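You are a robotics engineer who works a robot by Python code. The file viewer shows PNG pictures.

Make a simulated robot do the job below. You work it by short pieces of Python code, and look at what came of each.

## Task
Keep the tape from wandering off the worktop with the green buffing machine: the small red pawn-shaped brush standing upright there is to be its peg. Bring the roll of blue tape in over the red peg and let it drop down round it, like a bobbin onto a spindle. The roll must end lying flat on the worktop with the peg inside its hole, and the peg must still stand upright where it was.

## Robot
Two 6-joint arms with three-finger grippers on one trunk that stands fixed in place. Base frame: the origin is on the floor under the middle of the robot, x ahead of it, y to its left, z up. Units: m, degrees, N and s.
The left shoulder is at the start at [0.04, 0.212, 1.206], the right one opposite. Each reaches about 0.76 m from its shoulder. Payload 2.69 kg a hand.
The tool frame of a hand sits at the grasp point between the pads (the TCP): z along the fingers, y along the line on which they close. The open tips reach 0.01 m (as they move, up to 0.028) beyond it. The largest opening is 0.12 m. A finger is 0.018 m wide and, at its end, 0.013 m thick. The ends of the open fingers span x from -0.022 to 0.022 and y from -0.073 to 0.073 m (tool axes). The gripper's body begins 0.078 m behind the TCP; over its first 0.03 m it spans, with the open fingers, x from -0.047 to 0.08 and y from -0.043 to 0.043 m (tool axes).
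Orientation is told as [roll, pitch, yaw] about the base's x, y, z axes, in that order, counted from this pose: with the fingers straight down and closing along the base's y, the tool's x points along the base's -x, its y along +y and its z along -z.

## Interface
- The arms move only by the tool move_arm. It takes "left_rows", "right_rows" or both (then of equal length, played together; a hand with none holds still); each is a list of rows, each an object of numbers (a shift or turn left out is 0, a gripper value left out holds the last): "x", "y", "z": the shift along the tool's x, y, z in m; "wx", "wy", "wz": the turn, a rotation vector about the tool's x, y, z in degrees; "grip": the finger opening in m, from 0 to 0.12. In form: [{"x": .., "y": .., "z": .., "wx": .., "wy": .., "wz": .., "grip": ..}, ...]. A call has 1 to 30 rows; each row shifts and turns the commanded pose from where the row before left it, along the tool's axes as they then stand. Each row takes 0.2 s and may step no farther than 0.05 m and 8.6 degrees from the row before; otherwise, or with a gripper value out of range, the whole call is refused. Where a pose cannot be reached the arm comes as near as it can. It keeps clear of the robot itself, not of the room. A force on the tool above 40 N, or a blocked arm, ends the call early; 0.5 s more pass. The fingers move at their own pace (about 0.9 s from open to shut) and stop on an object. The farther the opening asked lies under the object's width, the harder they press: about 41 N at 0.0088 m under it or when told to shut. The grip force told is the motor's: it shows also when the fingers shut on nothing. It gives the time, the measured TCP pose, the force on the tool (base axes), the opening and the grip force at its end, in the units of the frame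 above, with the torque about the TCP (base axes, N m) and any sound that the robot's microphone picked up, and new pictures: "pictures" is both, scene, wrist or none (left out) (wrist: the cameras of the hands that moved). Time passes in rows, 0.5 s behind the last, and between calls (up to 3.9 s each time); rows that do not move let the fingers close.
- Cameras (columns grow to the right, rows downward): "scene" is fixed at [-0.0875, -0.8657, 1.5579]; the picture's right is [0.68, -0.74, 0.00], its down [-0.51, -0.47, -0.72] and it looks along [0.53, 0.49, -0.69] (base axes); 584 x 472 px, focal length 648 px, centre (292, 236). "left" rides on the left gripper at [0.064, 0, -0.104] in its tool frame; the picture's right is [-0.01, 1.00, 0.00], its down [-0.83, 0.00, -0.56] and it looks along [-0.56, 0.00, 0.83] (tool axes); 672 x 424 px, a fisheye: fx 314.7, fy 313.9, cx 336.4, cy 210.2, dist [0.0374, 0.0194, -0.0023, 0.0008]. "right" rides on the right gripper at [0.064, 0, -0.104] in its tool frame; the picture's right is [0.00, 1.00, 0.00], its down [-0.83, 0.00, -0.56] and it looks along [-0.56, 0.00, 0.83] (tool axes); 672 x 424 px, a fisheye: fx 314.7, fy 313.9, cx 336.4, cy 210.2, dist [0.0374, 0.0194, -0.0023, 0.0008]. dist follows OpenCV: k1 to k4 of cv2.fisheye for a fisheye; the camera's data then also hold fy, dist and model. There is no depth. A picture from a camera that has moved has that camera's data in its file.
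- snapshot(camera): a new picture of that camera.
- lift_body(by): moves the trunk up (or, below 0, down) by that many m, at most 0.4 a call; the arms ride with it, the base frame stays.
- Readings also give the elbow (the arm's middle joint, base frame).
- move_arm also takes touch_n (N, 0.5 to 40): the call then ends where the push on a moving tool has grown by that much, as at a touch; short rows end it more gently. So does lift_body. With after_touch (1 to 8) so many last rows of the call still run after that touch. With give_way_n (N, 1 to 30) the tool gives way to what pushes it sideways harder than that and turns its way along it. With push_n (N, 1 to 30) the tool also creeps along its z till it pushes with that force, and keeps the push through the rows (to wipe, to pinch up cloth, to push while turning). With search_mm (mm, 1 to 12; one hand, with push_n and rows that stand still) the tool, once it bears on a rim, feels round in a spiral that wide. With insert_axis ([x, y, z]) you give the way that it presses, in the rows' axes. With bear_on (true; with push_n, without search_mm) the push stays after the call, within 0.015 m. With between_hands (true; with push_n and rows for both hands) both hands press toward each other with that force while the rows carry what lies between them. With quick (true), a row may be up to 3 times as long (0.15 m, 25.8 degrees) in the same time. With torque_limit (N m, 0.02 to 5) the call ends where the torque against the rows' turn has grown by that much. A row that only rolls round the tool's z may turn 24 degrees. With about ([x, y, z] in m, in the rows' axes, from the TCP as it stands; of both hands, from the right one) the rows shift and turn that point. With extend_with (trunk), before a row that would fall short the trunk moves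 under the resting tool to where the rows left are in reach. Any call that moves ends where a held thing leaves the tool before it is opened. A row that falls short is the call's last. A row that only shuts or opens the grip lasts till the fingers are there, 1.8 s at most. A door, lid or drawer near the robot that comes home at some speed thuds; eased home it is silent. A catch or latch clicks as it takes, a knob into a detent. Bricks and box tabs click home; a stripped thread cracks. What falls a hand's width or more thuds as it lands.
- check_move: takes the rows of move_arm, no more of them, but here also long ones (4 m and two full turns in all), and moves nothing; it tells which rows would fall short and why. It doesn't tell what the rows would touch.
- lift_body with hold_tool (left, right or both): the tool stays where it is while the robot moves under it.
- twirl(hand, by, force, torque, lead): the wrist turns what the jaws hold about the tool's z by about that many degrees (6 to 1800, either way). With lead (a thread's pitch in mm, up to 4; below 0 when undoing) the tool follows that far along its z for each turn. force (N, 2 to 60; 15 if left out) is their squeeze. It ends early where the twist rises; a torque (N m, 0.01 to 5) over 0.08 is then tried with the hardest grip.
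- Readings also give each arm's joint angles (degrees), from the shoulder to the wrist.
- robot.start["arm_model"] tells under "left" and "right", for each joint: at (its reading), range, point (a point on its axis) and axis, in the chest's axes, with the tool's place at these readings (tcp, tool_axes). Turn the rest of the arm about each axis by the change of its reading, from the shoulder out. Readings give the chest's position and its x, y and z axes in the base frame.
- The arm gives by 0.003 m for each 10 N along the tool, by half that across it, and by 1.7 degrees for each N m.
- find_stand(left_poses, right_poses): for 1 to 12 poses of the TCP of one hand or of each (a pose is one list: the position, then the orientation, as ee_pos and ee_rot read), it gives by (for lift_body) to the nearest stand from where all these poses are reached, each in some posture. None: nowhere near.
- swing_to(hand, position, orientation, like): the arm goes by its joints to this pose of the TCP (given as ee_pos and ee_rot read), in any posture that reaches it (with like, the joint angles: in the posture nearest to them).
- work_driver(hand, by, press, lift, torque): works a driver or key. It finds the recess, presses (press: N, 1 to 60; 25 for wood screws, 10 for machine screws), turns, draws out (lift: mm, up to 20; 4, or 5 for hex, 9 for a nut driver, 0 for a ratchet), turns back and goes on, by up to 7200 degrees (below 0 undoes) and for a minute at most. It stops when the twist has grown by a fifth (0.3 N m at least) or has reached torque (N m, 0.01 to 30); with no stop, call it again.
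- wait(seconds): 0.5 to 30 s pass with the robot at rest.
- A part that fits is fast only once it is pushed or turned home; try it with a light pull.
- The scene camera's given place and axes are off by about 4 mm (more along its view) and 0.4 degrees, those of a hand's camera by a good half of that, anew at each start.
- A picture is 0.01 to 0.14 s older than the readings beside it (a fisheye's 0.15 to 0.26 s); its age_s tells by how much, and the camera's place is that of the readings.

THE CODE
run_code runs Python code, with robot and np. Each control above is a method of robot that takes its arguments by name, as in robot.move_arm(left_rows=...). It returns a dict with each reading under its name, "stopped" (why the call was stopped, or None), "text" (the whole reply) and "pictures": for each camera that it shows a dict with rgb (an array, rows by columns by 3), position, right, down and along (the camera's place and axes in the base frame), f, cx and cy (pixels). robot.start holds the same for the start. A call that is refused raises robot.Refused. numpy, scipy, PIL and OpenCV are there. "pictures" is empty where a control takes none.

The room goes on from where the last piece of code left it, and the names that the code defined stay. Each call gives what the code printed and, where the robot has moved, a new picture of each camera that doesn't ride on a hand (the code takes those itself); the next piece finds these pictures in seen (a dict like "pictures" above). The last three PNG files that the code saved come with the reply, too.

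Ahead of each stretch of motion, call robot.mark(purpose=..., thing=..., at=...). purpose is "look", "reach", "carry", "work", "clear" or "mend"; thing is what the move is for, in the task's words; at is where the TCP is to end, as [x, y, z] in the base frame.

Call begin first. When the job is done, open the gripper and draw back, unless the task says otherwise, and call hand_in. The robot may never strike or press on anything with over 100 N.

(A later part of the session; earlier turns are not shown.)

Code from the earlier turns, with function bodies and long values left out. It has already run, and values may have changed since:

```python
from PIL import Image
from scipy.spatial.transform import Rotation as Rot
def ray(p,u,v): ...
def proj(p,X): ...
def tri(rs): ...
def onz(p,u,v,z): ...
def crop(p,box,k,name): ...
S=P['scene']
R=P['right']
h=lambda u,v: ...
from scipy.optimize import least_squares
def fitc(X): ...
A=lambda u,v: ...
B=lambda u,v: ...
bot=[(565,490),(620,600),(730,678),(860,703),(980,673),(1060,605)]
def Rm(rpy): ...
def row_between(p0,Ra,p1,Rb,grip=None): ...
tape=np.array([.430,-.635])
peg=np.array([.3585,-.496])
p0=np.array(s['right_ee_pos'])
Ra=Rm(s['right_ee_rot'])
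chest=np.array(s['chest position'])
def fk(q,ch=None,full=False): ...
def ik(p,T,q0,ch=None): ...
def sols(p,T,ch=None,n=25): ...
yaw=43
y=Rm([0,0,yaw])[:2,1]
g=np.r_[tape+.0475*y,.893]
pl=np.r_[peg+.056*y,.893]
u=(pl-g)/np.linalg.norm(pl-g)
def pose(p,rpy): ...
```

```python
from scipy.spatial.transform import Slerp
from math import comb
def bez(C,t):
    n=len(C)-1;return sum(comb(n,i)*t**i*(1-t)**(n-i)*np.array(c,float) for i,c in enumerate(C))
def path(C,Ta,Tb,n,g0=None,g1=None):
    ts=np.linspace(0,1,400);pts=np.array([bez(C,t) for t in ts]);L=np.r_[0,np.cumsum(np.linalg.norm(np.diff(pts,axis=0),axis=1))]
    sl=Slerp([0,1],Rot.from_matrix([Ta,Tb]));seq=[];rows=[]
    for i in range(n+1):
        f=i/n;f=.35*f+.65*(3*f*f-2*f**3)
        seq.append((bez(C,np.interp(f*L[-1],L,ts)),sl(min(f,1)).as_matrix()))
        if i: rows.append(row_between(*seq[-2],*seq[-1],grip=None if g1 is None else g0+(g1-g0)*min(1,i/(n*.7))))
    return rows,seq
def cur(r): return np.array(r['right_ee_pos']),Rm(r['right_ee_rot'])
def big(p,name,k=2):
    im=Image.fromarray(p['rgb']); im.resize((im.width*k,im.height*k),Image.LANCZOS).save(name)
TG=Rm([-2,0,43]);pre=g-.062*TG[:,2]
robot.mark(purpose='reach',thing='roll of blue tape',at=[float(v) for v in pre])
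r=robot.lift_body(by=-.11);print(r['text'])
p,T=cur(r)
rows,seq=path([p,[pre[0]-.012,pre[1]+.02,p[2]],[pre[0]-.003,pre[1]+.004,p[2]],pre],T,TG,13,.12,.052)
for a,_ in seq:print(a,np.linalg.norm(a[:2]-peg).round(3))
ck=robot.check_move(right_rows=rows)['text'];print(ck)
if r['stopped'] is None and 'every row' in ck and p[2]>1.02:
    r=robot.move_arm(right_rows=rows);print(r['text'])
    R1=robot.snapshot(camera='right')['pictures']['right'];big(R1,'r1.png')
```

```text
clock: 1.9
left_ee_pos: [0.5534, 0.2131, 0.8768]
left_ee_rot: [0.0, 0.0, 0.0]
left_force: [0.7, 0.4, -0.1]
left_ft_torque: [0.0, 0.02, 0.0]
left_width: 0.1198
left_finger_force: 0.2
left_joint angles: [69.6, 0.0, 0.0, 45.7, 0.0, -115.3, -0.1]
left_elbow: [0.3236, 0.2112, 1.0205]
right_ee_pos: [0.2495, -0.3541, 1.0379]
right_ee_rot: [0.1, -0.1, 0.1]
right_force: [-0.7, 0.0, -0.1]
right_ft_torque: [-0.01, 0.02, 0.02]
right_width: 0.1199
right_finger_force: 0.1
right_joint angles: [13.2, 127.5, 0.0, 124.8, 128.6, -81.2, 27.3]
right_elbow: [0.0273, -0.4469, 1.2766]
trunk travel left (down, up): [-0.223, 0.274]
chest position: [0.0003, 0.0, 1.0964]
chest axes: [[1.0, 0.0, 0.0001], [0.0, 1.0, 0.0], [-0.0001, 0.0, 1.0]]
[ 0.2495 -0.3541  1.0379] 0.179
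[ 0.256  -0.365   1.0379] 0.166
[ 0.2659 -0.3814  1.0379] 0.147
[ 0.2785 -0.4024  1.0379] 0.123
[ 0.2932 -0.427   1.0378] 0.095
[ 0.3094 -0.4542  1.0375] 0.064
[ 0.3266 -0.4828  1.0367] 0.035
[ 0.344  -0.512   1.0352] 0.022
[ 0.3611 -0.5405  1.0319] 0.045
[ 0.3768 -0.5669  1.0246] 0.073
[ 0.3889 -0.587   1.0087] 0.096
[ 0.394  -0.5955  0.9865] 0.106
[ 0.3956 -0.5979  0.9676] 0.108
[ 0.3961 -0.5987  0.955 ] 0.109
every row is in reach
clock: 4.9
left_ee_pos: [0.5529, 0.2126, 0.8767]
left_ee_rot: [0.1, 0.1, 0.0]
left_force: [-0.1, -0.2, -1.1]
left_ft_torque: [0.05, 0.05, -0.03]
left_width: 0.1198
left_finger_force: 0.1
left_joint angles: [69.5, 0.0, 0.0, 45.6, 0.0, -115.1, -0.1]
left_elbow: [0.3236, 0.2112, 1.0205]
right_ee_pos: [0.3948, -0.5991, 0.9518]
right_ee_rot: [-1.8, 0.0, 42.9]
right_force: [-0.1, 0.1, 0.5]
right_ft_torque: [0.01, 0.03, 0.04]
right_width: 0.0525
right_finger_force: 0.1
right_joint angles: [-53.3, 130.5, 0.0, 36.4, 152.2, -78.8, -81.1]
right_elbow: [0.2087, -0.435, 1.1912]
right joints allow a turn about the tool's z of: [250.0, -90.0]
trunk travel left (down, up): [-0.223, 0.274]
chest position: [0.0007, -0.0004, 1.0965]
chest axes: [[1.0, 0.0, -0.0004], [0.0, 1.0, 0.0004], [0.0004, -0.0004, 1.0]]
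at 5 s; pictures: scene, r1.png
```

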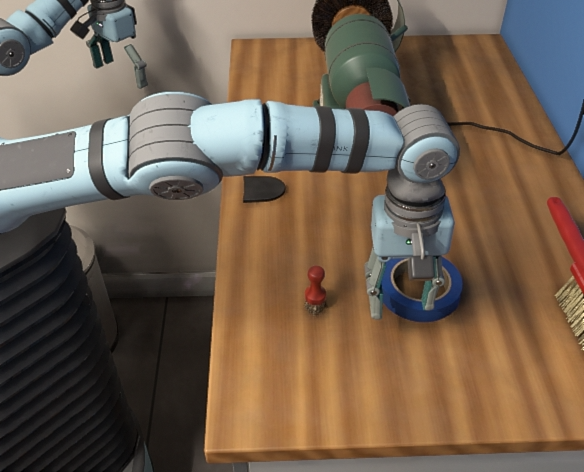

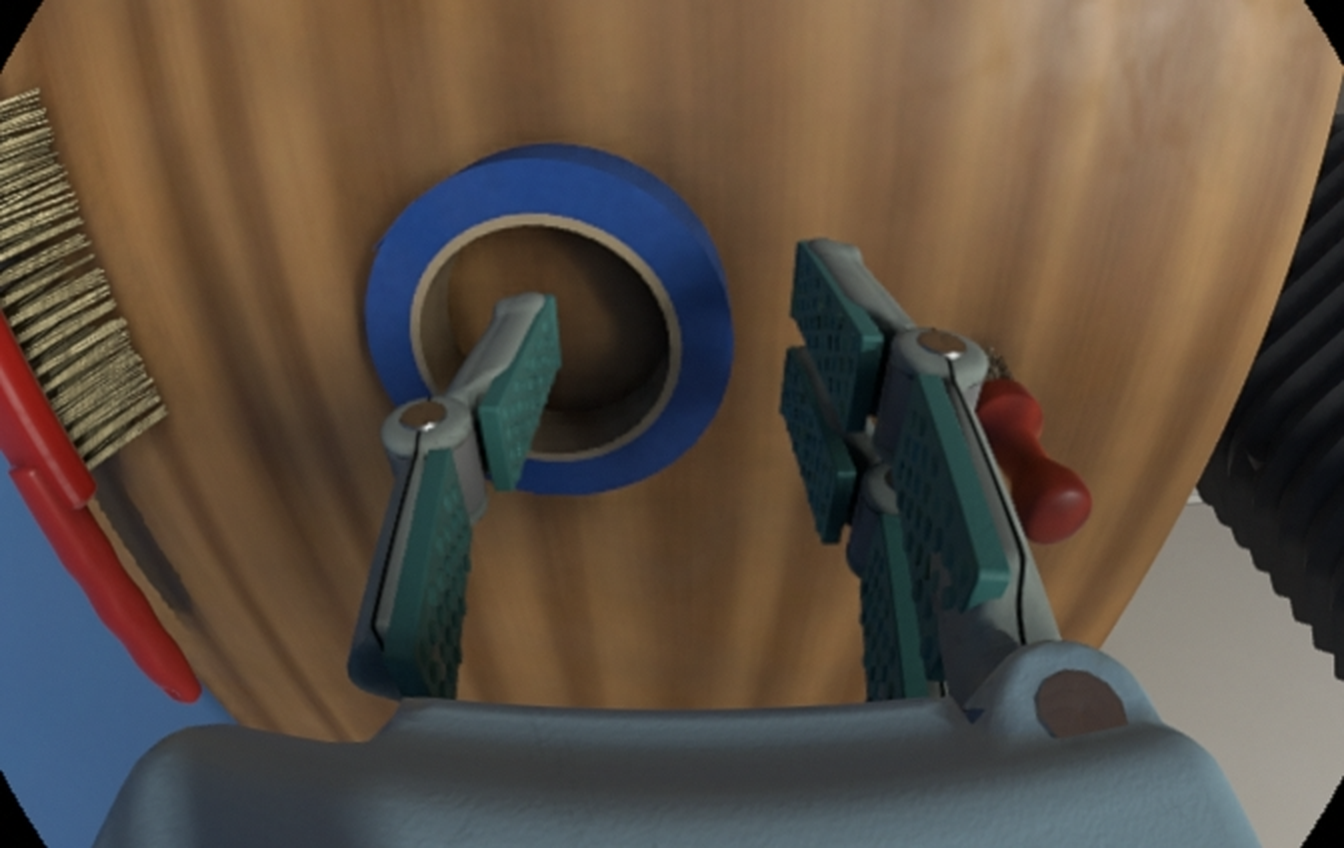

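```python
from scipy.ndimage import map_coordinates
def blue_edges(p,c,r0,r1,angs):
    im=p['rgb'].astype(float);b=(im[...,2]-im[...,0])
    out=[]
    for a in np.radians(angs):
        rr=np.arange(r0,r1,.1);uu=c[0]+rr*np.cos(a);vv=c[1]+rr*np.sin(a)
        v=map_coordinates(b,[vv,uu],order=1)
        d=v[20:]-v[:-20];i=np.argmax(d)+10
        out.append((uu[i],vv[i]))
    return out
e1=blue_edges(R1,(273,168),52,76,list(range(-190,95,10)))
eS=blue_edges(S,A(835,424),20,38,list(range(0,360,10)))
for z in [.875,.88,.885,.89,.895]:
    print(z,'R1',fitc([onz(R1,*q,z) for q in e1]),'S',fitc([onz(S,*q,z) for q in eS]),'R0',fitc([onz(R,*B(*q),z) for q in [(145,550),(135,490),(160,425),(210,393),(250,386),(295,395)]]))
    print('    inner',fitc([onz(R1,*h(*q),z) for q in [(420,330),(455,255),(535,224),(620,255),(669,340),(640,425),(565,455)]]),'outer',fitc([onz(R1,*h(*q),z) for q in [(366,315),(400,215),(530,159),(650,195),(728,340),(680,455),(565,495)]]))
print(tri([ray(R,*B(754,358)),ray(R1,*h(1052,503))]),tri([ray(S,*A(157,143)),ray(R,*B(754,358)),ray(R1,*h(1052,503))]))
print(tri([ray(S,*h(1108,405)),ray(R1,*h(184,688))]))
print({k:v for k,v in R1.items() if k!='rgb'})
S1=seen['scene'];crop(S1,(290,220,490,350),6,'a.png')
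```

```text
0.875 R1 (array([ 0.4497, -0.6119,  0.0466]), np.float64(0.0003)) S (array([ 0.4398, -0.6291,  0.043 ]), np.float64(0.0006)) R0 (array([ 0.4347, -0.6446,  0.0439]), np.float64(0.0004))
    inner (array([ 0.45  , -0.6113,  0.0431]), np.float64(0.0005)) outer (array([ 0.45  , -0.6123,  0.0631]), np.float64(0.0008))
0.88 R1 (array([ 0.4469, -0.6127,  0.0453]), np.float64(0.0003)) S (array([ 0.436 , -0.6308,  0.0427]), np.float64(0.0006)) R0 (array([ 0.4313, -0.6407,  0.0433]), np.float64(0.0004))
    inner (array([ 0.4472, -0.6121,  0.042 ]), np.float64(0.0005)) outer (array([ 0.4472, -0.6131,  0.0614]), np.float64(0.0008))
0.885 R1 (array([ 0.4441, -0.6134,  0.044 ]), np.float64(0.0003)) S (array([ 0.4321, -0.6326,  0.0424]), np.float64(0.0006)) R0 (array([ 0.428 , -0.6368,  0.0427]), np.float64(0.0004))
    inner (array([ 0.4444, -0.6129,  0.0408]), np.float64(0.0005)) outer (array([ 0.4444, -0.6138,  0.0597]), np.float64(0.0007))
0.89 R1 (array([ 0.4413, -0.6142,  0.0427]), np.float64(0.0003)) S (array([ 0.4283, -0.6343,  0.0421]), np.float64(0.0006)) R0 (array([ 0.4247, -0.6329,  0.0421]), np.float64(0.0004))
    inner (array([ 0.4415, -0.6136,  0.0396]), np.float64(0.0005)) outer (array([ 0.4415, -0.6146,  0.0579]), np.float64(0.0007))
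0.895 R1 (array([ 0.4384, -0.6149,  0.0415]), np.float64(0.0003)) S (array([ 0.4244, -0.636 ,  0.0418]), np.float64(0.0006)) R0 (array([ 0.4213, -0.6291,  0.0415]), np.float64(0.0004))
    inner (array([ 0.4387, -0.6144,  0.0384]), np.float64(0.0005)) outer (array([ 0.4387, -0.6153,  0.0562]), np.float64(0.0007))
(array([ 0.3539, -0.4932,  0.9368]), [np.float64(0.0005344066673546081), np.float64(0.0005344066673546507)]) (array([ 0.3553, -0.4958,  0.9363]), [np.float64(0.0038214457957262246), np.float64(0.00241178925530292), np.float64(0.002476626191018445)])
(array([ 0.7084, -0.6569,  0.9318]), [np.float64(0.003932632399658808), np.float64(0.003932632399658691)])
{'position': array([ 0.3466, -0.6396,  1.0577]), 'right': array([-0.6828,  0.7298, -0.0337]), 'down': array([0.5948, 0.5821, 0.5544]), 'along': array([ 0.4243,  0.3585, -0.8315]), 'f': 314.7, 'cx': 336.4, 'cy': 210.2, 'fy': 313.9, 'dist': array([ 0.0374,  0.0194, -0.0023,  0.0008]), 'model': 'fisheye', 'age_s': 0.185}
at 5 s; pictures: a.png
```

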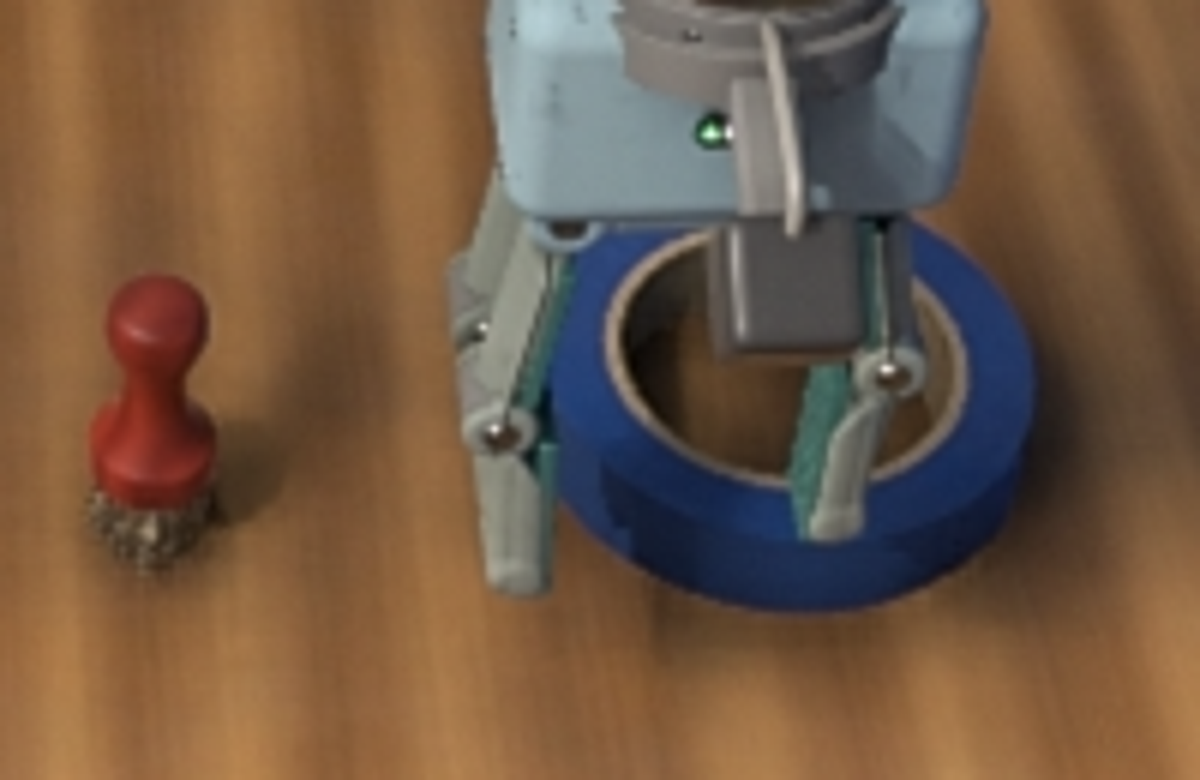

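```python
for i in range(3):
    a=robot.snapshot(camera='right');R2=a['pictures']['right'];b=robot.snapshot(camera='scene');S2=b['pictures']['scene']
    def cen(p):
        im=p['rgb'].astype(int);m=(im[...,2]-im[...,1]>35)&(im[...,2]>2*im[...,0])
        if p.get('model')!='fisheye': m[:200]=0
        else: m[:,:150]=0
        v,uu=np.nonzero(m);return round(uu.mean(),1),round(v.mean(),1),len(v)
    print(a.get('clock'),cen(R2),cen(S2),'earlier',cen(R1),cen(S1),cen(S))
big(R2,'r2.png');big(S2,'s2.png')
```

```text
None (np.float64(316.8), np.float64(250.2), 2834) (np.float64(421.3), np.float64(279.6), 767) earlier (np.float64(267.8), np.float64(129.0), 7570) (np.float64(421.9), np.float64(286.6), 962) (np.float64(425.3), np.float64(330.5), 2409)
None (np.float64(316.7), np.float64(247.1), 3106) (np.float64(422.1), np.float64(279.3), 756) earlier (np.float64(267.8), np.float64(129.0), 7570) (np.float64(421.9), np.float64(286.6), 962) (np.float64(425.3), np.float64(330.5), 2409)
None (np.float64(317.0), np.float64(251.6), 2754) (np.float64(421.4), np.float64(279.4), 758) earlier (np.float64(267.8), np.float64(129.0), 7570) (np.float64(421.9), np.float64(286.6), 962) (np.float64(425.3), np.float64(330.5), 2409)
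at 5 s; pictures: r2.png, s2.png
```

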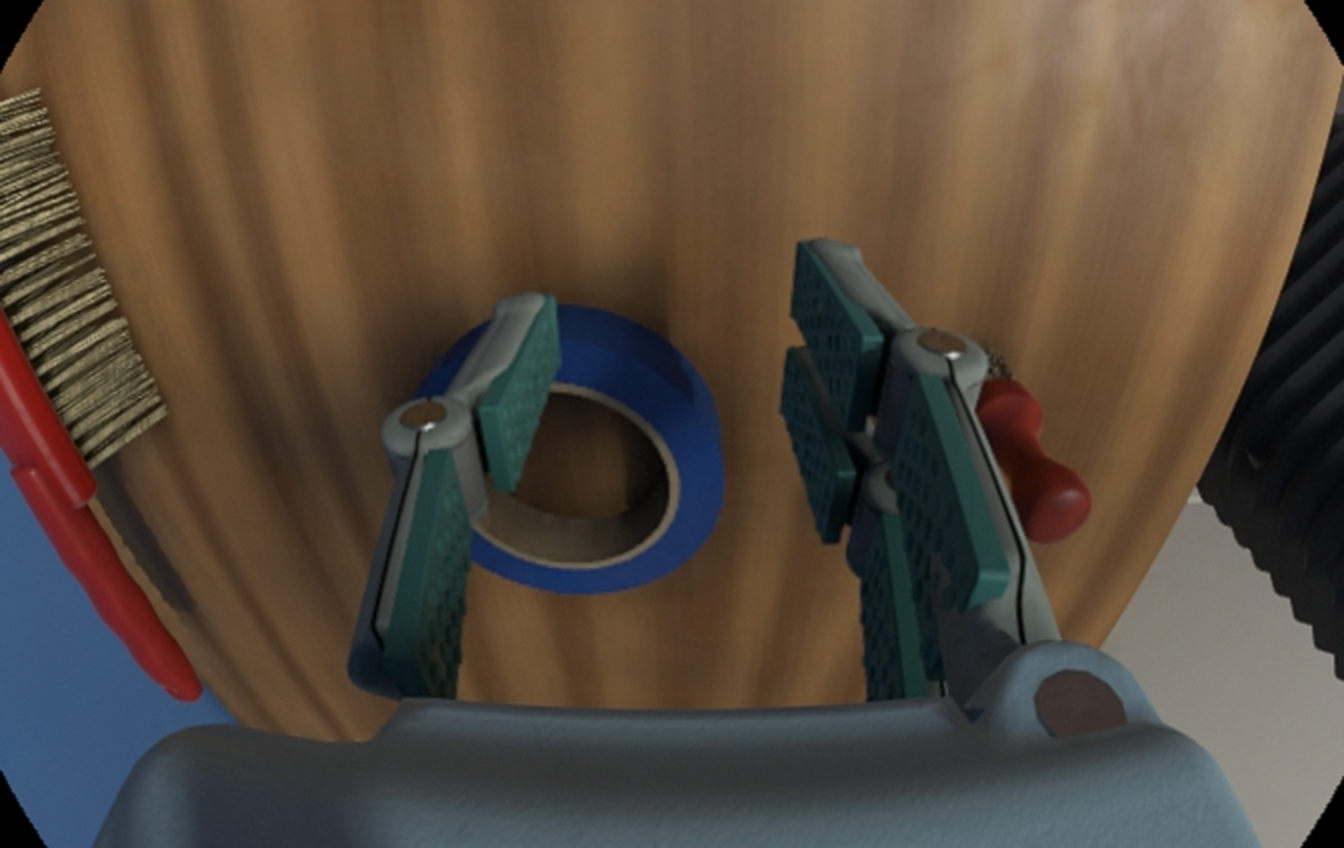

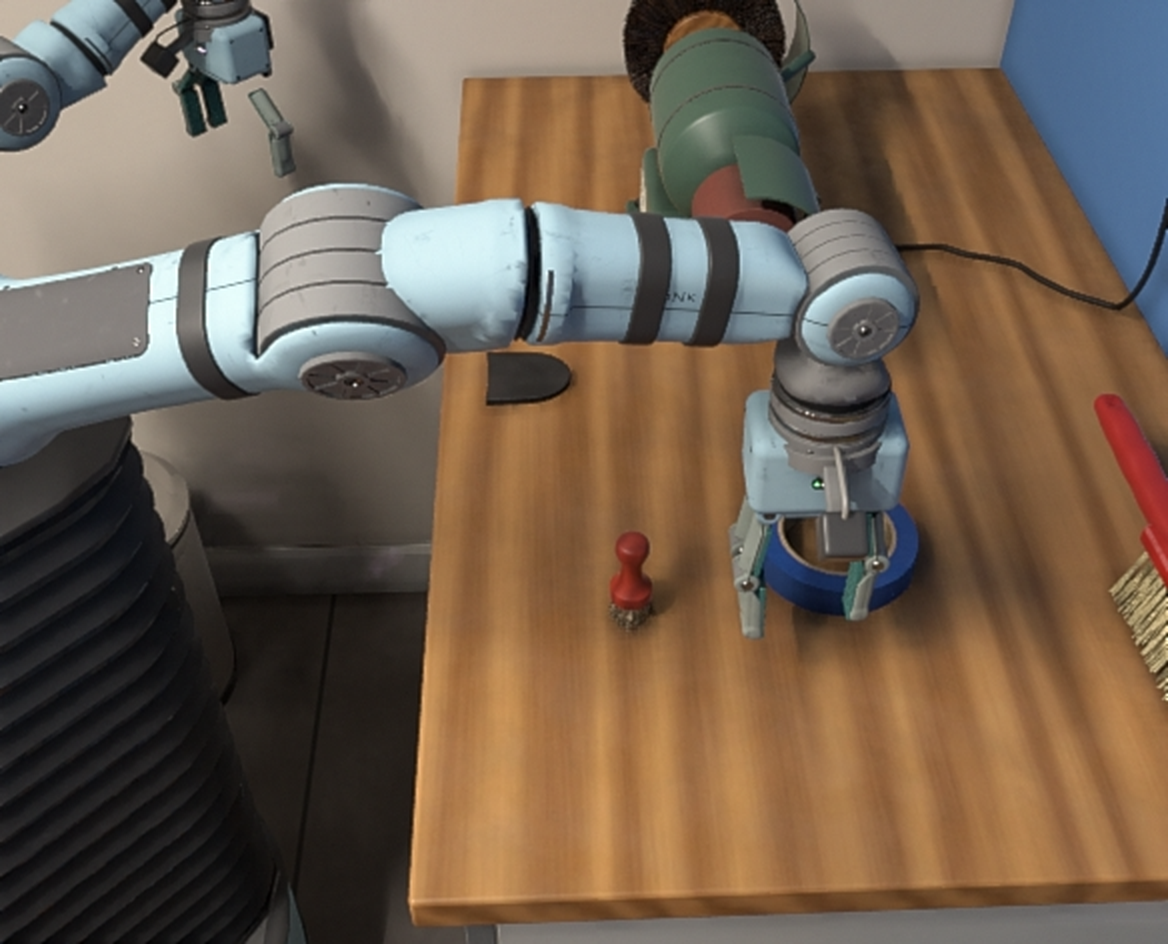

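```python
r=robot.wait(seconds=.5);print(r['right_ee_pos'],r['right_ee_rot'],r['right_force'],r['clock'])
R3=robot.snapshot(camera='right')['pictures']['right'];S3=robot.snapshot(camera='scene')['pictures']['scene']
for RR,SS in [(R2,S2),(R3,S3)]:
    e=blue_edges(RR,(283,238),36,64,list(range(-90,140,10)))
    es=blue_edges(SS,(418,269),18,35,list(range(90,200,10))+[-20,-10,0,10])
    for z in [.88,.885,.89,.895]:
        print(z,fitc([onz(RR,*q,z) for q in e]),fitc([onz(SS,*q,z) for q in es]))
crop(R3,(180,110,480,320),4,'b.png');crop(S3,(290,220,490,350),6,'a.png')
```

```text
[0.3947, -0.5991, 0.9522] [-1.9, -0.1, 42.9] [0.5, -0.1, -1.1] 5.9
0.88 (array([ 0.4888, -0.5739,  0.0452]), np.float64(0.0004)) (array([ 0.5085, -0.5644,  0.0426]), np.float64(0.0011))
0.885 (array([ 0.4848, -0.5758,  0.0439]), np.float64(0.0004)) (array([ 0.5041, -0.5666,  0.0423]), np.float64(0.0011))
0.89 (array([ 0.4808, -0.5776,  0.0426]), np.float64(0.0004)) (array([ 0.4997, -0.5689,  0.042 ]), np.float64(0.0011))
0.895 (array([ 0.4768, -0.5795,  0.0414]), np.float64(0.0004)) (array([ 0.4953, -0.5711,  0.0416]), np.float64(0.0011))
0.88 (array([ 0.5012, -0.5919,  0.0571]), np.float64(0.0147)) (array([ 0.5088, -0.5647,  0.042 ]), np.float64(0.0021))
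0.885 (array([ 0.4968, -0.5933,  0.0555]), np.float64(0.0142)) (array([ 0.5044, -0.5669,  0.0417]), np.float64(0.0021))
0.89 (array([ 0.4925, -0.5946,  0.0538]), np.float64(0.0138)) (array([ 0.5   , -0.5692,  0.0414]), np.float64(0.002))
0.895 (array([ 0.4881, -0.596 ,  0.0522]), np.float64(0.0134)) (array([ 0.4956, -0.5714,  0.0411]), np.float64(0.002))
at 6 s; pictures: scene, b.png, a.png
```

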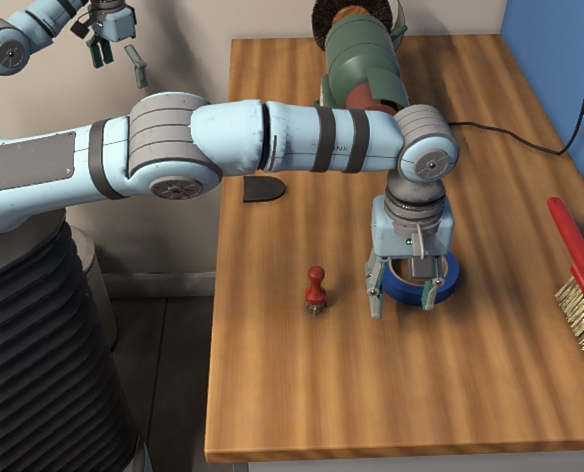

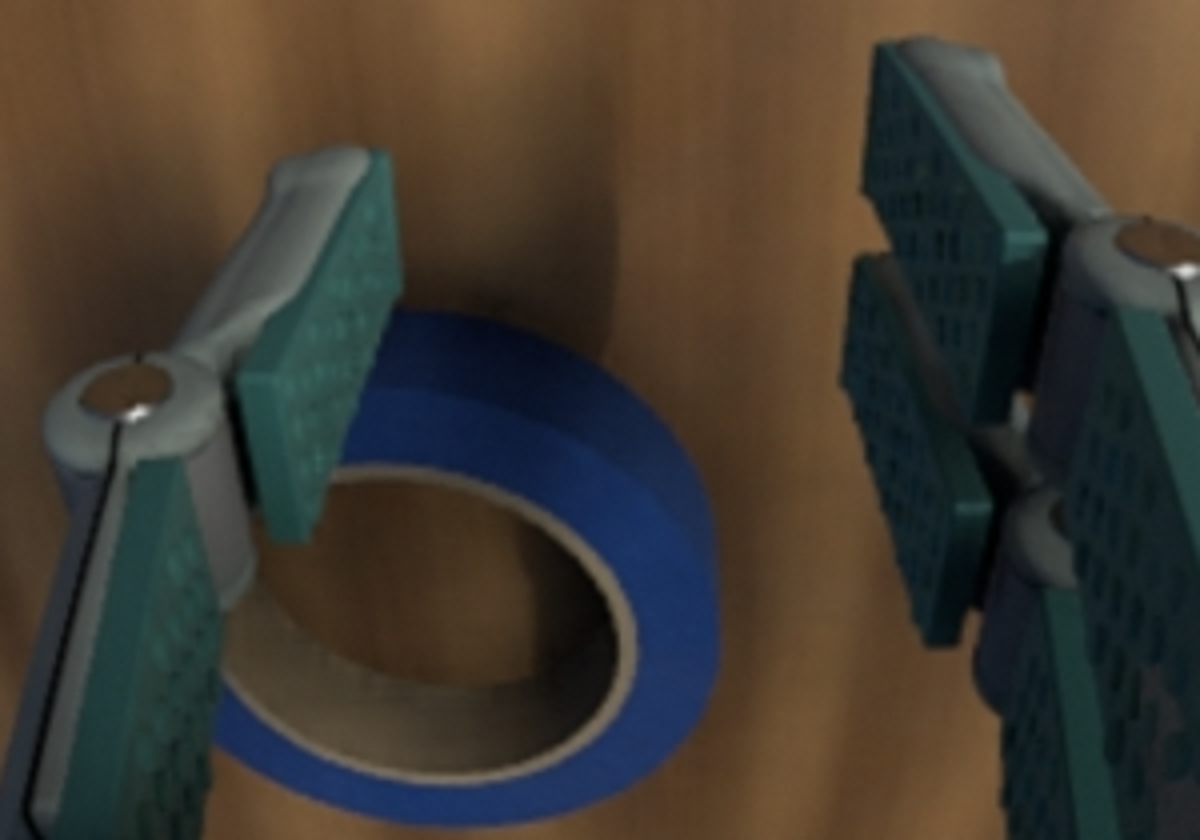

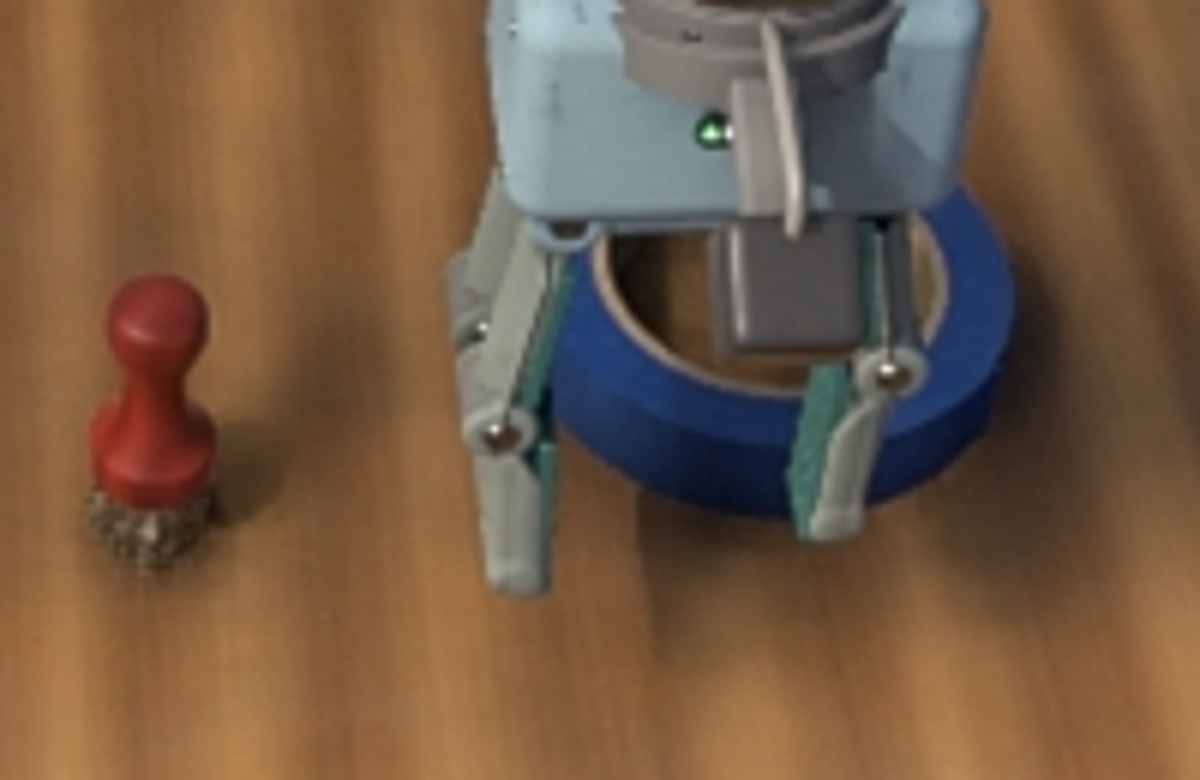

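```python
R4=robot.snapshot(camera='right')['pictures']['right']
C4=lambda u,v:(180+(u+.5)/4-.5,110+(v+.5)/4-.5)
A3=lambda u,v:(290+(u+.5)/6-.5,220+(v+.5)/6-.5)
e3=blue_edges(R3,C4(415,622),30,62,list(range(-110,160,10)))
e4=blue_edges(R4,C4(415,622),30,62,list(range(-110,160,10)))
es=blue_edges(S2,(418,269),18,35,list(range(90,190,10))+[-10,0,10])
e0=blue_edges(R,B(262,510),12,24,list(range(-200,-70,10)))
for z in [.885,.89,.895]: print(z,fitc([onz(R3,*q,z) for q in e3]),fitc([onz(R4,*q,z) for q in e4]),fitc([onz(S2,*q,z) for q in es]),fitc([onz(R,*q,z) for q in e0]))
def adj(p,d):
    Bm=np.array([p['right'],p['down'],p['along']]).T;B2=Bm@Rot.from_rotvec(d[3:]).as_matrix()
    q=dict(p);q['position']=np.array(p['position'])+Bm@d[:3];q['right'],q['down'],q['along']=B2.T;return q
pts=[{'S':A(157,143),'0':B(754,358),'3':h(1052,503)},
     {'S':h(487,353),'0':h(843,467)},{'S':h(487,404),'0':h(796,420)},
     {'S':h(393,262),'0':h(196,479)},
     {'S':A3(889,374),'3':C4(127,393)},{'S':A3(497,435),'3':h(941,344)},
     {'S':h(653,293),'0':h(756,603)}]
def res(x,show=False):
    cs={'S':adj(S,x[:6]),'0':adj(R,x[6:12]),'3':adj(R3,x[6:12])}
    o=[*(x[:3]/[.004,.004,.007]),*(x[3:6]/np.radians(.4)),*(x[6:9]/.002),*(x[9:12]/np.radians(.25))]
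    for pt in pts:
        X,_=tri([ray(cs[k],*v) for k,v in pt.items()])
        ee=[proj(cs[k],X)[0]-v for k,v in pt.items()]
        sc=[np.hypot(.7,.0007*cs[k]['f']/np.linalg.norm(X-cs[k]['position'])) for k in pt]
        for a,b in zip(ee,sc):o+=list(a/b)
        if show:print(X,np.round(ee,1).tolist())
    z,rad=x[12:14]
    for c,E,ct in [('S',eS,x[14:16]),('0',e0,x[14:16]),('S',es,x[16:18]),('3',e3,x[16:18])]:
        o+=[(np.linalg.norm(onz(cs[c],*q,z)[:2]-ct)-rad)/.0015 for q in E]
    return np.array(o)
sol=least_squares(res,np.r_[np.zeros(12),.89,.042,.43,-.635,.5,-.57],x_scale=.005);x=sol.x;res(x,True)
print(x[:3],np.degrees(x[3:6]),x[6:9],np.degrees(x[9:12]),x[12:],sol.cost,np.sqrt(np.diag(np.linalg.inv(sol.jac.T@sol.jac)))[12:])
Sa=adj(S,x[:6]);R3a=adj(R3,x[6:12])
for z in [.86,.865,.87]:
    print(z,'S bot',fitc([onz(Sa,*A(*q),z) for q in bot]),'R3 outer bot',[np.linalg.norm(onz(R3a,*C4(*q),z)[:2]-x[16:18]).round(4) for q in [(420,309),(540,334),(640,400)]],'inner bot',[np.linalg.norm(onz(R3a,*C4(*q),z)[:2]-x[16:18]).round(4) for q in [(300,632),(380,676),(460,686)]])
print('outer',[np.linalg.norm(onz(R3a,*C4(*q),x[12])[:2]-x[16:18]).round(4) for q in [(400,389),(720,640),(640,782),(460,828),(300,797)]],'inner',[np.linalg.norm(onz(R3a,*C4(*q),x[12])[:2]-x[16:18]).round(4) for q in [(400,477),(619,650),(460,774),(300,738)]])
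```

```text
0.885 (array([ 0.5056, -0.5566,  0.0439]), np.float64(0.0005)) (array([ 0.5056, -0.5566,  0.0439]), np.float64(0.0005)) (array([ 0.5038, -0.567 ,  0.042 ]), np.float64(0.0011)) (array([ 0.4289, -0.6364,  0.044 ]), np.float64(0.0006))
0.89 (array([ 0.501 , -0.559 ,  0.0426]), np.float64(0.0005)) (array([ 0.501 , -0.559 ,  0.0426]), np.float64(0.0005)) (array([ 0.4994, -0.5692,  0.0417]), np.float64(0.0011)) (array([ 0.4256, -0.6325,  0.0434]), np.float64(0.0006))
0.895 (array([ 0.4964, -0.5614,  0.0413]), np.float64(0.0005)) (array([ 0.4964, -0.5614,  0.0414]), np.float64(0.0005)) (array([ 0.495 , -0.5714,  0.0414]), np.float64(0.0011)) (array([ 0.4222, -0.6286,  0.0428]), np.float64(0.0006))
[ 0.3543 -0.4897  0.9375] [[-0.1, 0.1], [-0.2, -0.6], [-0.9, 1.4]]
[ 0.4775 -0.2196  0.8801] [[-0.1, 0.2], [0.0, 0.2]]
[ 0.439  -0.2598  0.8723] [[0.1, -0.0], [0.1, -0.1]]
[ 0.2387 -0.4251  1.1874] [[-0.0, 0.1], [-0.0, 0.2]]
[ 0.4098 -0.6329  0.984 ] [[-0.3, 0.4], [-1.1, 1.4]]
[ 0.3493 -0.5832  0.9772] [[0.1, 0.3], [0.5, 1.2]]
[ 0.6248 -0.2745  0.8904] [[-0.2, 0.6], [0.1, 0.5]]
[-0.0029 -0.0003  0.0021] [ 0.2256 -0.4185 -0.5107] [0.0018 0.0007 0.0003] [-0.1967  0.2682  0.0093] [ 0.8948  0.0419  0.4243 -0.6253  0.4958 -0.5584] 10.798769685511079 [0.003  0.0004 0.0016 0.0017 0.0018 0.0017]
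0.86 S bot (array([ 0.4325, -0.6224,  0.0572]), np.float64(0.0006)) R3 outer bot [np.float64(0.0505), np.float64(0.0509), np.float64(0.0518)] inner bot [np.float64(0.0485), np.float64(0.0501), np.float64(0.0489)]
0.865 S bot (array([ 0.4287, -0.6241,  0.0567]), np.float64(0.0006)) R3 outer bot [np.float64(0.0534), np.float64(0.0538), np.float64(0.0539)] inner bot [np.float64(0.0437), np.float64(0.0446), np.float64(0.0436)]
0.87 S bot (array([ 0.425 , -0.6258,  0.0563]), np.float64(0.0006)) R3 outer bot [np.float64(0.0563), np.float64(0.0568), np.float64(0.0562)] inner bot [np.float64(0.039), np.float64(0.039), np.float64(0.0383)]
outer [np.float64(0.0561), np.float64(0.0567), np.float64(0.0575), np.float64(0.0569), np.float64(0.0575)] inner [np.float64(0.0385), np.float64(0.0384), np.float64(0.0385), np.float64(0.0395)]
at 6 s; pictures: none, as the robot has not moved
```

```python
R0a=adj(R,x[6:12])
nut=tri([ray(Sa,*h(752,258)),ray(R0a,*h(597,691))]);print('wheel nut',nut)
tape=np.array([.496,-.5595]);peg=np.array([.3542,-.491]);ZT=.871
TG=Rm([-2,0,47]);y=Rm([0,0,47])[:2,1]
g=np.r_[tape+.0475*y,ZT+.033];pre=g-.04*TG[:,2]
ch=np.array(r['chest position'])
print(g,[ik(pt,TG,r['right_joint angles'],ch) for pt in [pre,g]])
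p,T=cur(r)
rows,seq=path([p,[pre[0],pre[1],p[2]+.006],pre],T,TG,6)
ck=robot.check_move(right_rows=rows+[dict(z=.043)])['text'];print(ck,np.linalg.norm(nut[0][:2]-g[:2]))
if 'every row' in ck and np.linalg.norm(nut[0][:2]-g[:2])>.14:
    robot.mark(purpose='reach',thing='roll of blue tape',at=[float(v) for v in g])
    r=robot.move_arm(right_rows=rows);print(r['text'])
    R5=robot.snapshot(camera='right')['pictures']['right'];big(R5,'r5.png')
```

```text
wheel nut (array([ 0.582 , -0.403 ,  1.0081]), [np.float64(0.000988957073330828), np.float64(0.000988957073330796)])
[ 0.4613 -0.5271  0.904 ] [(array([-59.1021, 141.6406,   0.    ,  38.4912, 160.4707, -75.4242, -76.7471]), np.float64(8.081531573166976e-09)), (array([-63.2818, 141.0615,   0.    ,  40.5681, 162.2083, -69.6897, -77.0496]), np.float64(4.691647755021098e-11))]
every row is in reach 0.17311114597799704
clock: 7.6
left_ee_pos: [0.553, 0.2126, 0.8766]
left_ee_rot: [0.1, 0.1, -0.1]
left_force: [-0.2, -0.7, -0.6]
left_ft_torque: [0.02, -0.01, 0.01]
left_width: 0.1198
left_finger_force: 0.0
left_joint angles: [69.5, 0.0, 0.0, 45.6, -0.1, -115.1, -0.1]
left_elbow: [0.3236, 0.2112, 1.0205]
right_ee_pos: [0.4606, -0.5263, 0.946]
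right_ee_rot: [-2.2, 0.2, 46.8]
right_force: [0.3, 0.5, 0.0]
right_ft_torque: [-0.01, -0.01, -0.01]
right_width: 0.0525
right_finger_force: 0.1
right_joint angles: [-58.6, 141.7, 0.0, 39.0, 159.9, -75.1, -76.2]
right_elbow: [0.2519, -0.3923, 1.1934]
right joints allow a turn about the tool's z of: [250.0, -90.0]
trunk travel left (down, up): [-0.223, 0.274]
chest position: [0.0008, -0.0002, 1.0965]
chest axes: [[1.0, 0.0, -0.0005], [0.0, 1.0, 0.0002], [0.0005, -0.0002, 1.0]]
at 8 s; pictures: scene, r5.png
```

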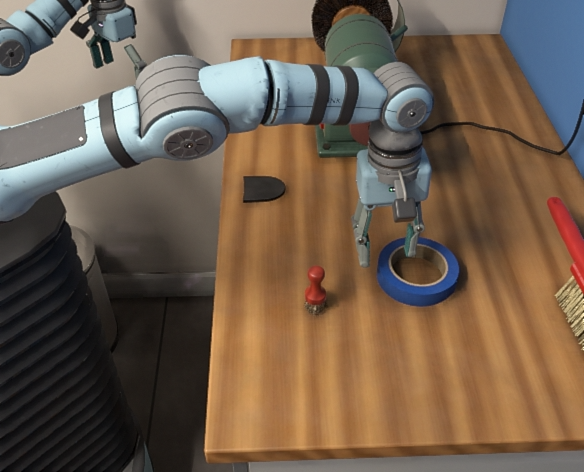

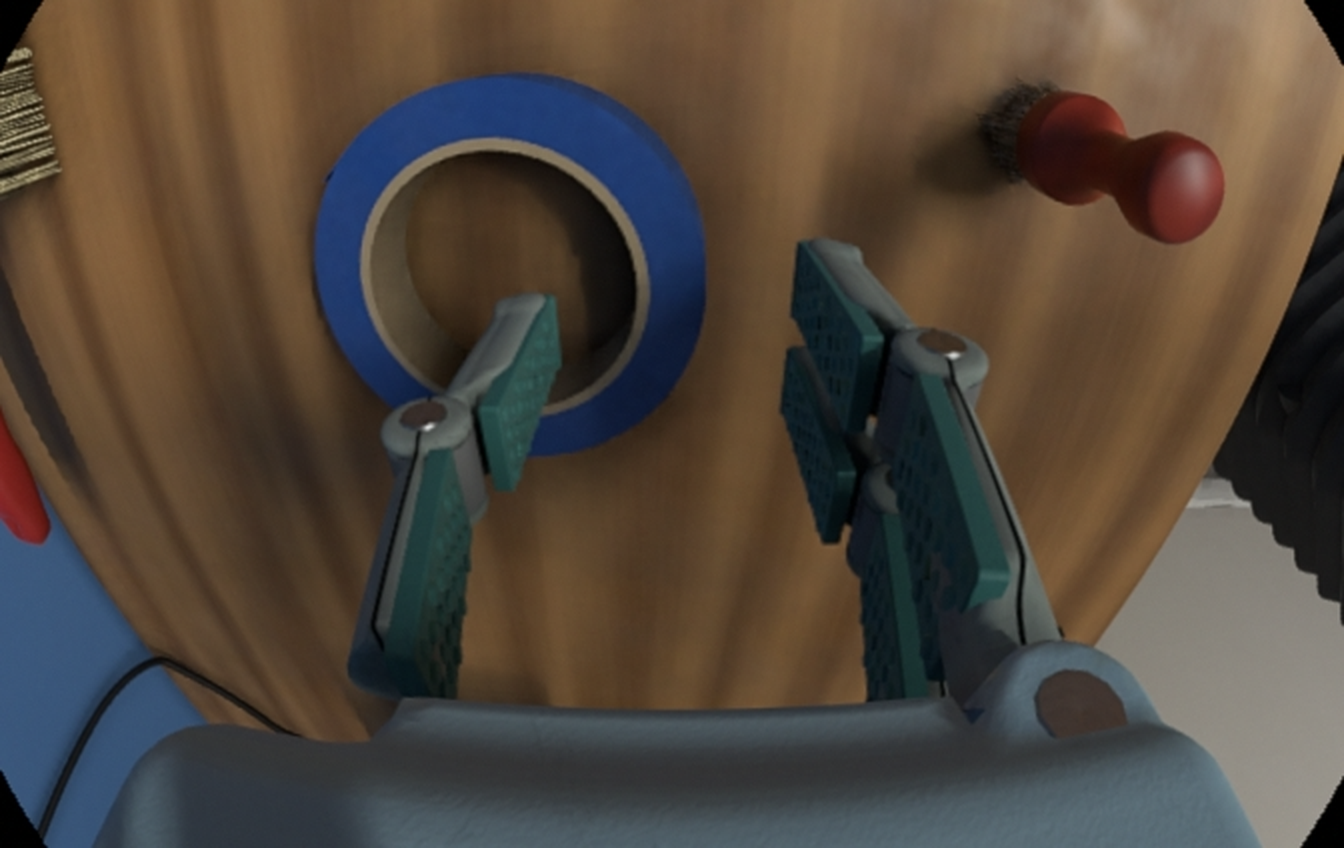

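```python
R5=robot.snapshot(camera='right')['pictures']['right'];R5a=adj(R5,x[6:12])
e5=blue_edges(R5,h(505,276),58,85,list(range(-220,70,10)))
for z in [.89,.895,.9]:
    print(z,fitc([onz(R5a,*q,z) for q in e5]),fitc([onz(R3a,*q,z) for q in e3]),'raw',fitc([onz(R5,*q,z) for q in e5]),fitc([onz(R3,*q,z) for q in e3]))
print(tri([ray(R0a,*B(754,358)),ray(R3a,*h(1052,503)),ray(R5a,*h(1172,187)),ray(Sa,*A(157,143))]))
print(tri([ray(R,*B(754,358)),ray(R3,*h(1052,503)),ray(R5,*h(1172,187))]))
# finger tip depth in tool frame (pad edge x=+0.009)
p,T=cur(r)
for q,xx in [(h(555,296),.009),(h(797,241),.022),(h(423,415),.011),(h(382,432),.009),(h(349,668),.009)]:
    o,d=ray(R5a,*q);o=T.T@(o-p);d=T.T@d;print(o+d*(xx-o[0])/d[0])
```

```text
0.89 (array([ 0.4966, -0.5589,  0.0424]), np.float64(0.0002)) (array([ 0.5005, -0.5556,  0.0428]), np.float64(0.0004)) raw (array([ 0.4976, -0.5617,  0.0424]), np.float64(0.0002)) (array([ 0.501 , -0.559 ,  0.0426]), np.float64(0.0005))
0.895 (array([ 0.494 , -0.5592,  0.041 ]), np.float64(0.0002)) (array([ 0.4958, -0.5581,  0.0415]), np.float64(0.0004)) raw (array([ 0.495 , -0.562 ,  0.0411]), np.float64(0.0002)) (array([ 0.4964, -0.5614,  0.0413]), np.float64(0.0005))
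0.9 (array([ 0.4914, -0.5595,  0.0397]), np.float64(0.0002)) (array([ 0.4912, -0.5605,  0.0402]), np.float64(0.0004)) raw (array([ 0.4924, -0.5622,  0.0397]), np.float64(0.0002)) (array([ 0.4918, -0.5638,  0.04  ]), np.float64(0.0004))
(array([ 0.354 , -0.4904,  0.9375]), [np.float64(0.0013610400406293373), np.float64(0.0006042394125303002), np.float64(0.0014848904507728398), np.float64(0.0005196651053880005)])
(array([ 0.3541, -0.4934,  0.9364]), [np.float64(0.0005952384660548302), np.float64(0.000670904713472395), np.float64(0.0003489307234063118)])
[ 0.009  -0.0243  0.0284]
[0.022  0.0293 0.0296]
[ 0.011  -0.0371 -0.0234]
[ 0.009  -0.0441 -0.0254]
[ 0.009  -0.0319 -0.0687]
at 8 s; pictures: none, as the robot has not moved
```

```python
tape=np.array([.4936,-.561]);ZT=.873;peg=np.array([.3541,-.492])
g=np.r_[tape+.0475*y,ZT+.033]
p,T=cur(r)
rows,_=path([p,g],T,TG,5)
robot.mark(purpose='reach',thing='roll of blue tape',at=[float(v) for v in g])
r=robot.move_arm(right_rows=rows,touch_n=6);print(r['stopped'],r['right_ee_pos'],r['right_ee_rot'],r['right_force'],g)
if r['stopped'] is None:
    r=robot.move_arm(right_rows=[dict(grip=.008)]);print(r['text'])
R6=robot.snapshot(camera='right')['pictures']['right'];big(R6,'r6.png')
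crop(robot.snapshot(camera='scene')['pictures']['scene'],(290,200,490,330),6,'a.png')
```

```text
None [0.4582, -0.5299, 0.9033] [-1.8, 0.2, 47.3] [-0.1, -0.5, 0.1] [ 0.4589 -0.5286  0.906 ]
clock: 10.4
left_ee_pos: [0.5529, 0.2126, 0.8767]
left_ee_rot: [0.1, 0.1, 0.0]
left_force: [0.1, -0.1, -0.2]
left_mean force: [0.19, -0.09, 0.05]
left_ft_torque: [0.01, 0.0, -0.01]
left_width: 0.1198
left_finger_force: 0.0
left_joint angles: [69.5, 0.0, 0.0, 45.6, 0.0, -115.1, -0.1]
left_elbow: [0.3236, 0.2112, 1.0205]
right_ee_pos: [0.4579, -0.5295, 0.9034]
right_ee_rot: [-1.6, 0.0, 47.3]
right_force: [-0.2, 0.0, 0.3]
right_mean force: [-0.12, 0.03, -0.21]
right_ft_torque: [0.01, -0.01, 0.01]
right_width: 0.017
right_finger_force: 33.7
right_joint angles: [-63.2, 140.7, 0.0, 40.4, 162.1, -70.2, -77.6]
right_elbow: [0.2541, -0.3992, 1.1744]
right joints allow a turn about the tool's z of: [250.0, -90.0]
trunk travel left (down, up): [-0.223, 0.274]
chest position: [0.0007, -0.0003, 1.0965]
chest axes: [[1.0, 0.0, -0.0003], [0.0, 1.0, 0.0003], [0.0003, -0.0003, 1.0]]
at 10 s; pictures: scene, r6.png, a.png
```

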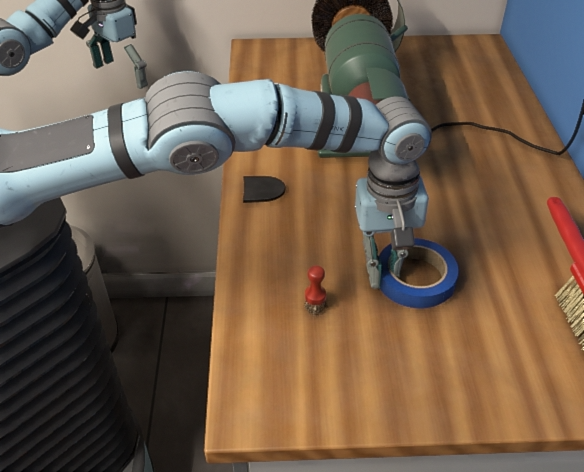

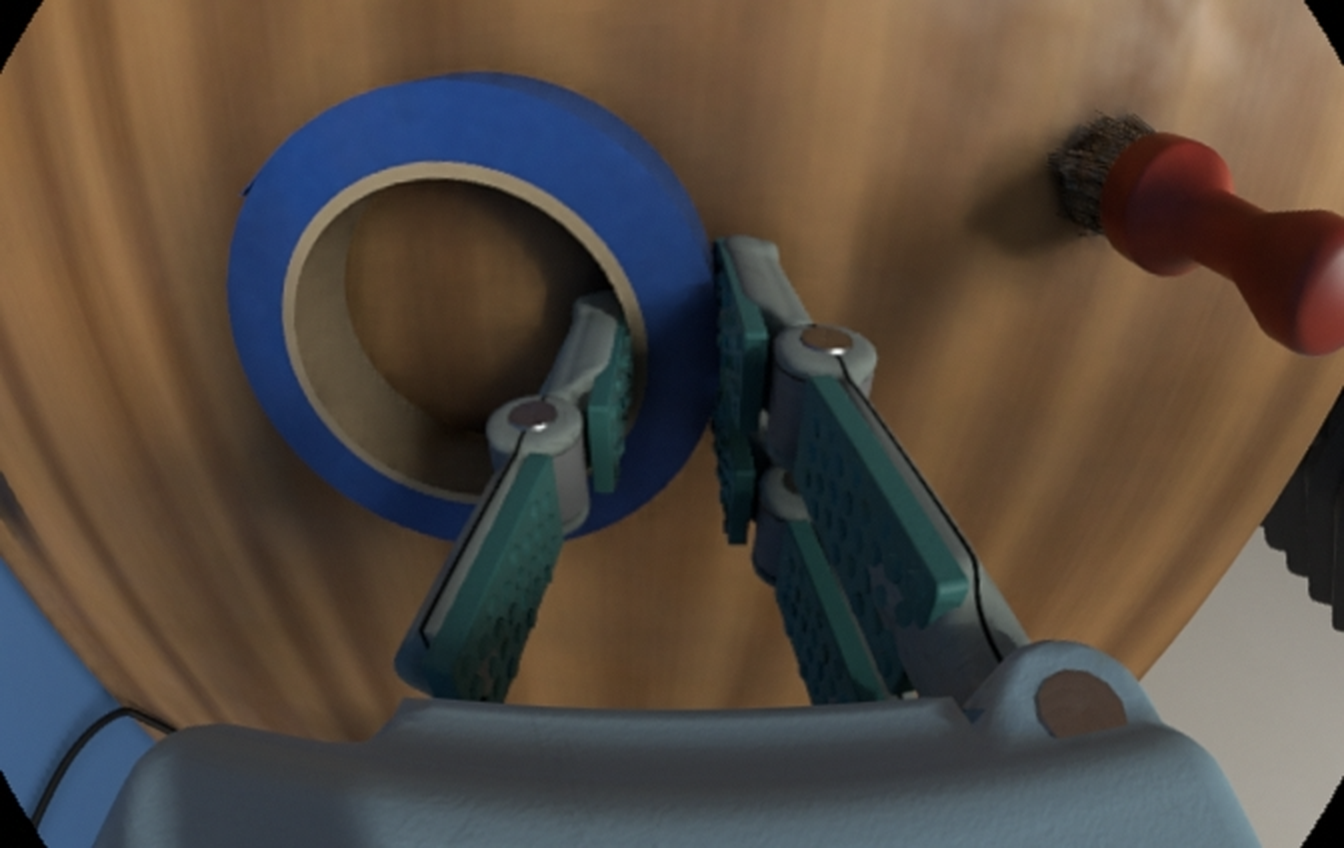

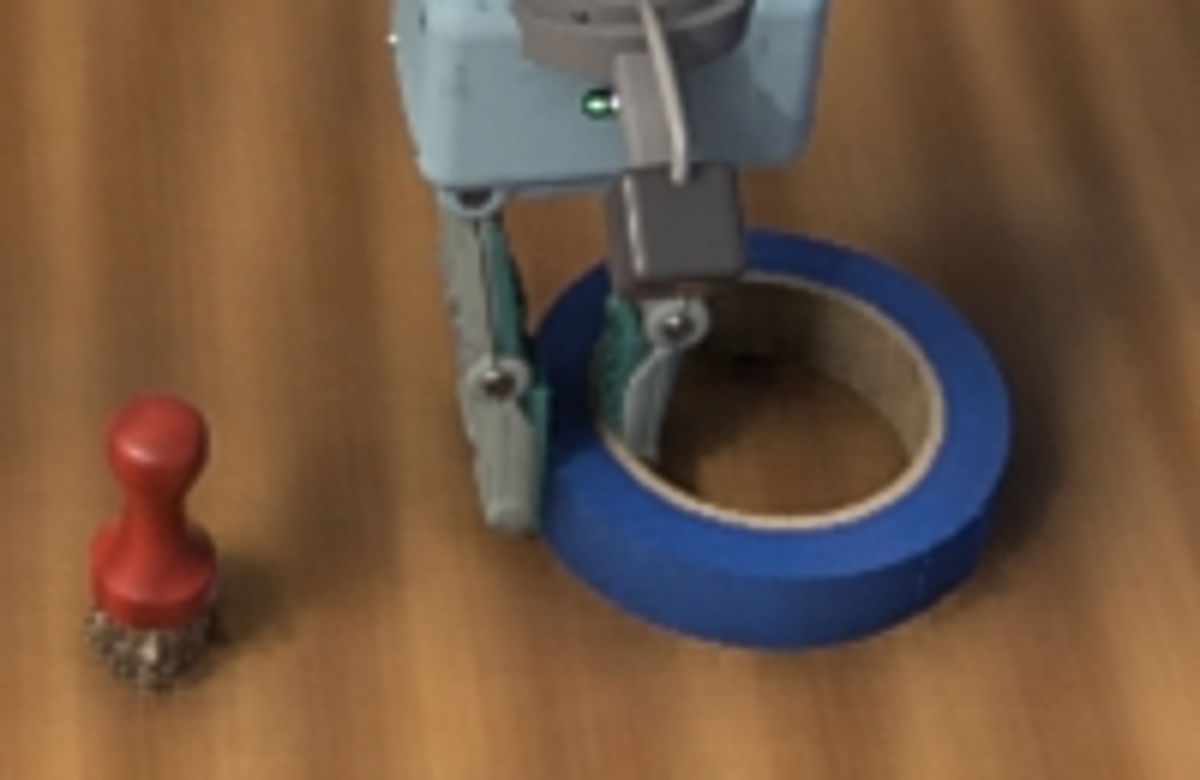

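```python
def fit3(cam,E,p,T,rad=.0405):
    rs=[ray(cam,*q) for q in E];O=T.T@(rs[0][0]-p);D=np.array([T.T@d for _,d in rs])
    def f(v):
        n=np.array([v[3],v[4],1]);n/=np.linalg.norm(n);t=((v[:3]-O)@n)/(D@n);X=O+D*t[:,None]
        return np.linalg.norm(X-v[:3],axis=1)-rad
    s_=least_squares(f,[0,-.047,.006,0,0]);return s_.x,np.abs(s_.fun).max()
R6a=adj(R6,x[6:12]);p,T=cur(r)
ang6=list(range(-260,-10,10))
e6=blue_edges(R6,h(462,333),70,108,ang6)
print(fit3(R6a,e6,p,T));print(fitc([onz(R6a,*q,.897) for q in e6]))
for q,xx in [(h(487,432),.009),(h(396,662),.009)]:
    o,d=ray(R6a,*q);o=T.T@(o-p);d=T.T@d;print(o+d*(xx-o[0])/d[0])
print('peg bulge',tri([ray(R6a,*h(1168,204)),ray(R5a,*h(1074,148)),ray(R0a,*B(826,250)),ray(Sa,*A(153,262))]))
V=Rm([-1,0,47]);above=np.r_[peg+.057*y,1.008];u=np.r_[above[:2]-p[:2],0];u/=np.linalg.norm(u)
rows,seq=path([p,p+[0,0,.11]+.005*u,p+[0,0,.125]+.02*u,above],T,V,13)
for a,b in seq:print(a,'gap fingers',(np.linalg.norm(a[:2]-peg)-.04-.015).round(3),'gap roll',(np.linalg.norm(a[:2]-.0475*y-peg)-.057-.015).round(3),'over top',(a[2]-.031-.951).round(3))
print(robot.check_move(right_rows=rows+[dict(z=.11)])['text'])
```

```text
(array([ 0.0024, -0.0428,  0.0068, -0.0017,  0.0217]), np.float64(0.00019470954464988893))
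(array([ 0.4885, -0.5603,  0.0409]), np.float64(0.0002))
[ 0.009  -0.0252 -0.0296]
[ 0.009  -0.0257 -0.0704]
peg bulge (array([ 0.3541, -0.4904,  0.8973]), [np.float64(0.0012406743283906588), np.float64(0.0014207547877098234), np.float64(0.001645242261445591), np.float64(0.001207432139771589)])
[ 0.4579 -0.5295  0.9034] gap fingers 0.055 gap roll 0.083 over top -0.079
[ 0.4575 -0.5293  0.9127] gap fingers 0.055 gap roll 0.083 over top -0.069
[ 0.4567 -0.5289  0.9268] gap fingers 0.054 gap roll 0.082 over top -0.055
[ 0.4552 -0.5281  0.9448] gap fingers 0.052 gap roll 0.08 over top -0.037
[ 0.452  -0.5264  0.9656] gap fingers 0.049 gap roll 0.077 over top -0.016
[ 0.4451 -0.5228  0.9874] gap fingers 0.041 gap roll 0.069 over top 0.005
[ 0.4305 -0.5151  1.0053] gap fingers 0.025 gap roll 0.052 over top 0.023
[ 0.4098 -0.5042  1.0137] gap fingers 0.002 gap roll 0.029 over top 0.032
[ 0.3881 -0.4928  1.0157] gap fingers -0.021 gap roll 0.004 over top 0.034
[ 0.3675 -0.482   1.015 ] gap fingers -0.038 gap roll -0.019 over top 0.033
[ 0.3489 -0.4723  1.0132] gap fingers -0.035 gap roll -0.04 over top 0.031
[ 0.333  -0.4639  1.0111] gap fingers -0.02 gap roll -0.058 over top 0.029
[ 0.3206 -0.4574  1.0093] gap fingers -0.007 gap roll -0.069 over top 0.027
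[ 0.3124 -0.4531  1.008 ] gap fingers 0.002 gap roll -0.062 over top 0.026
every row is in reach
at 10 s; pictures: scene
```

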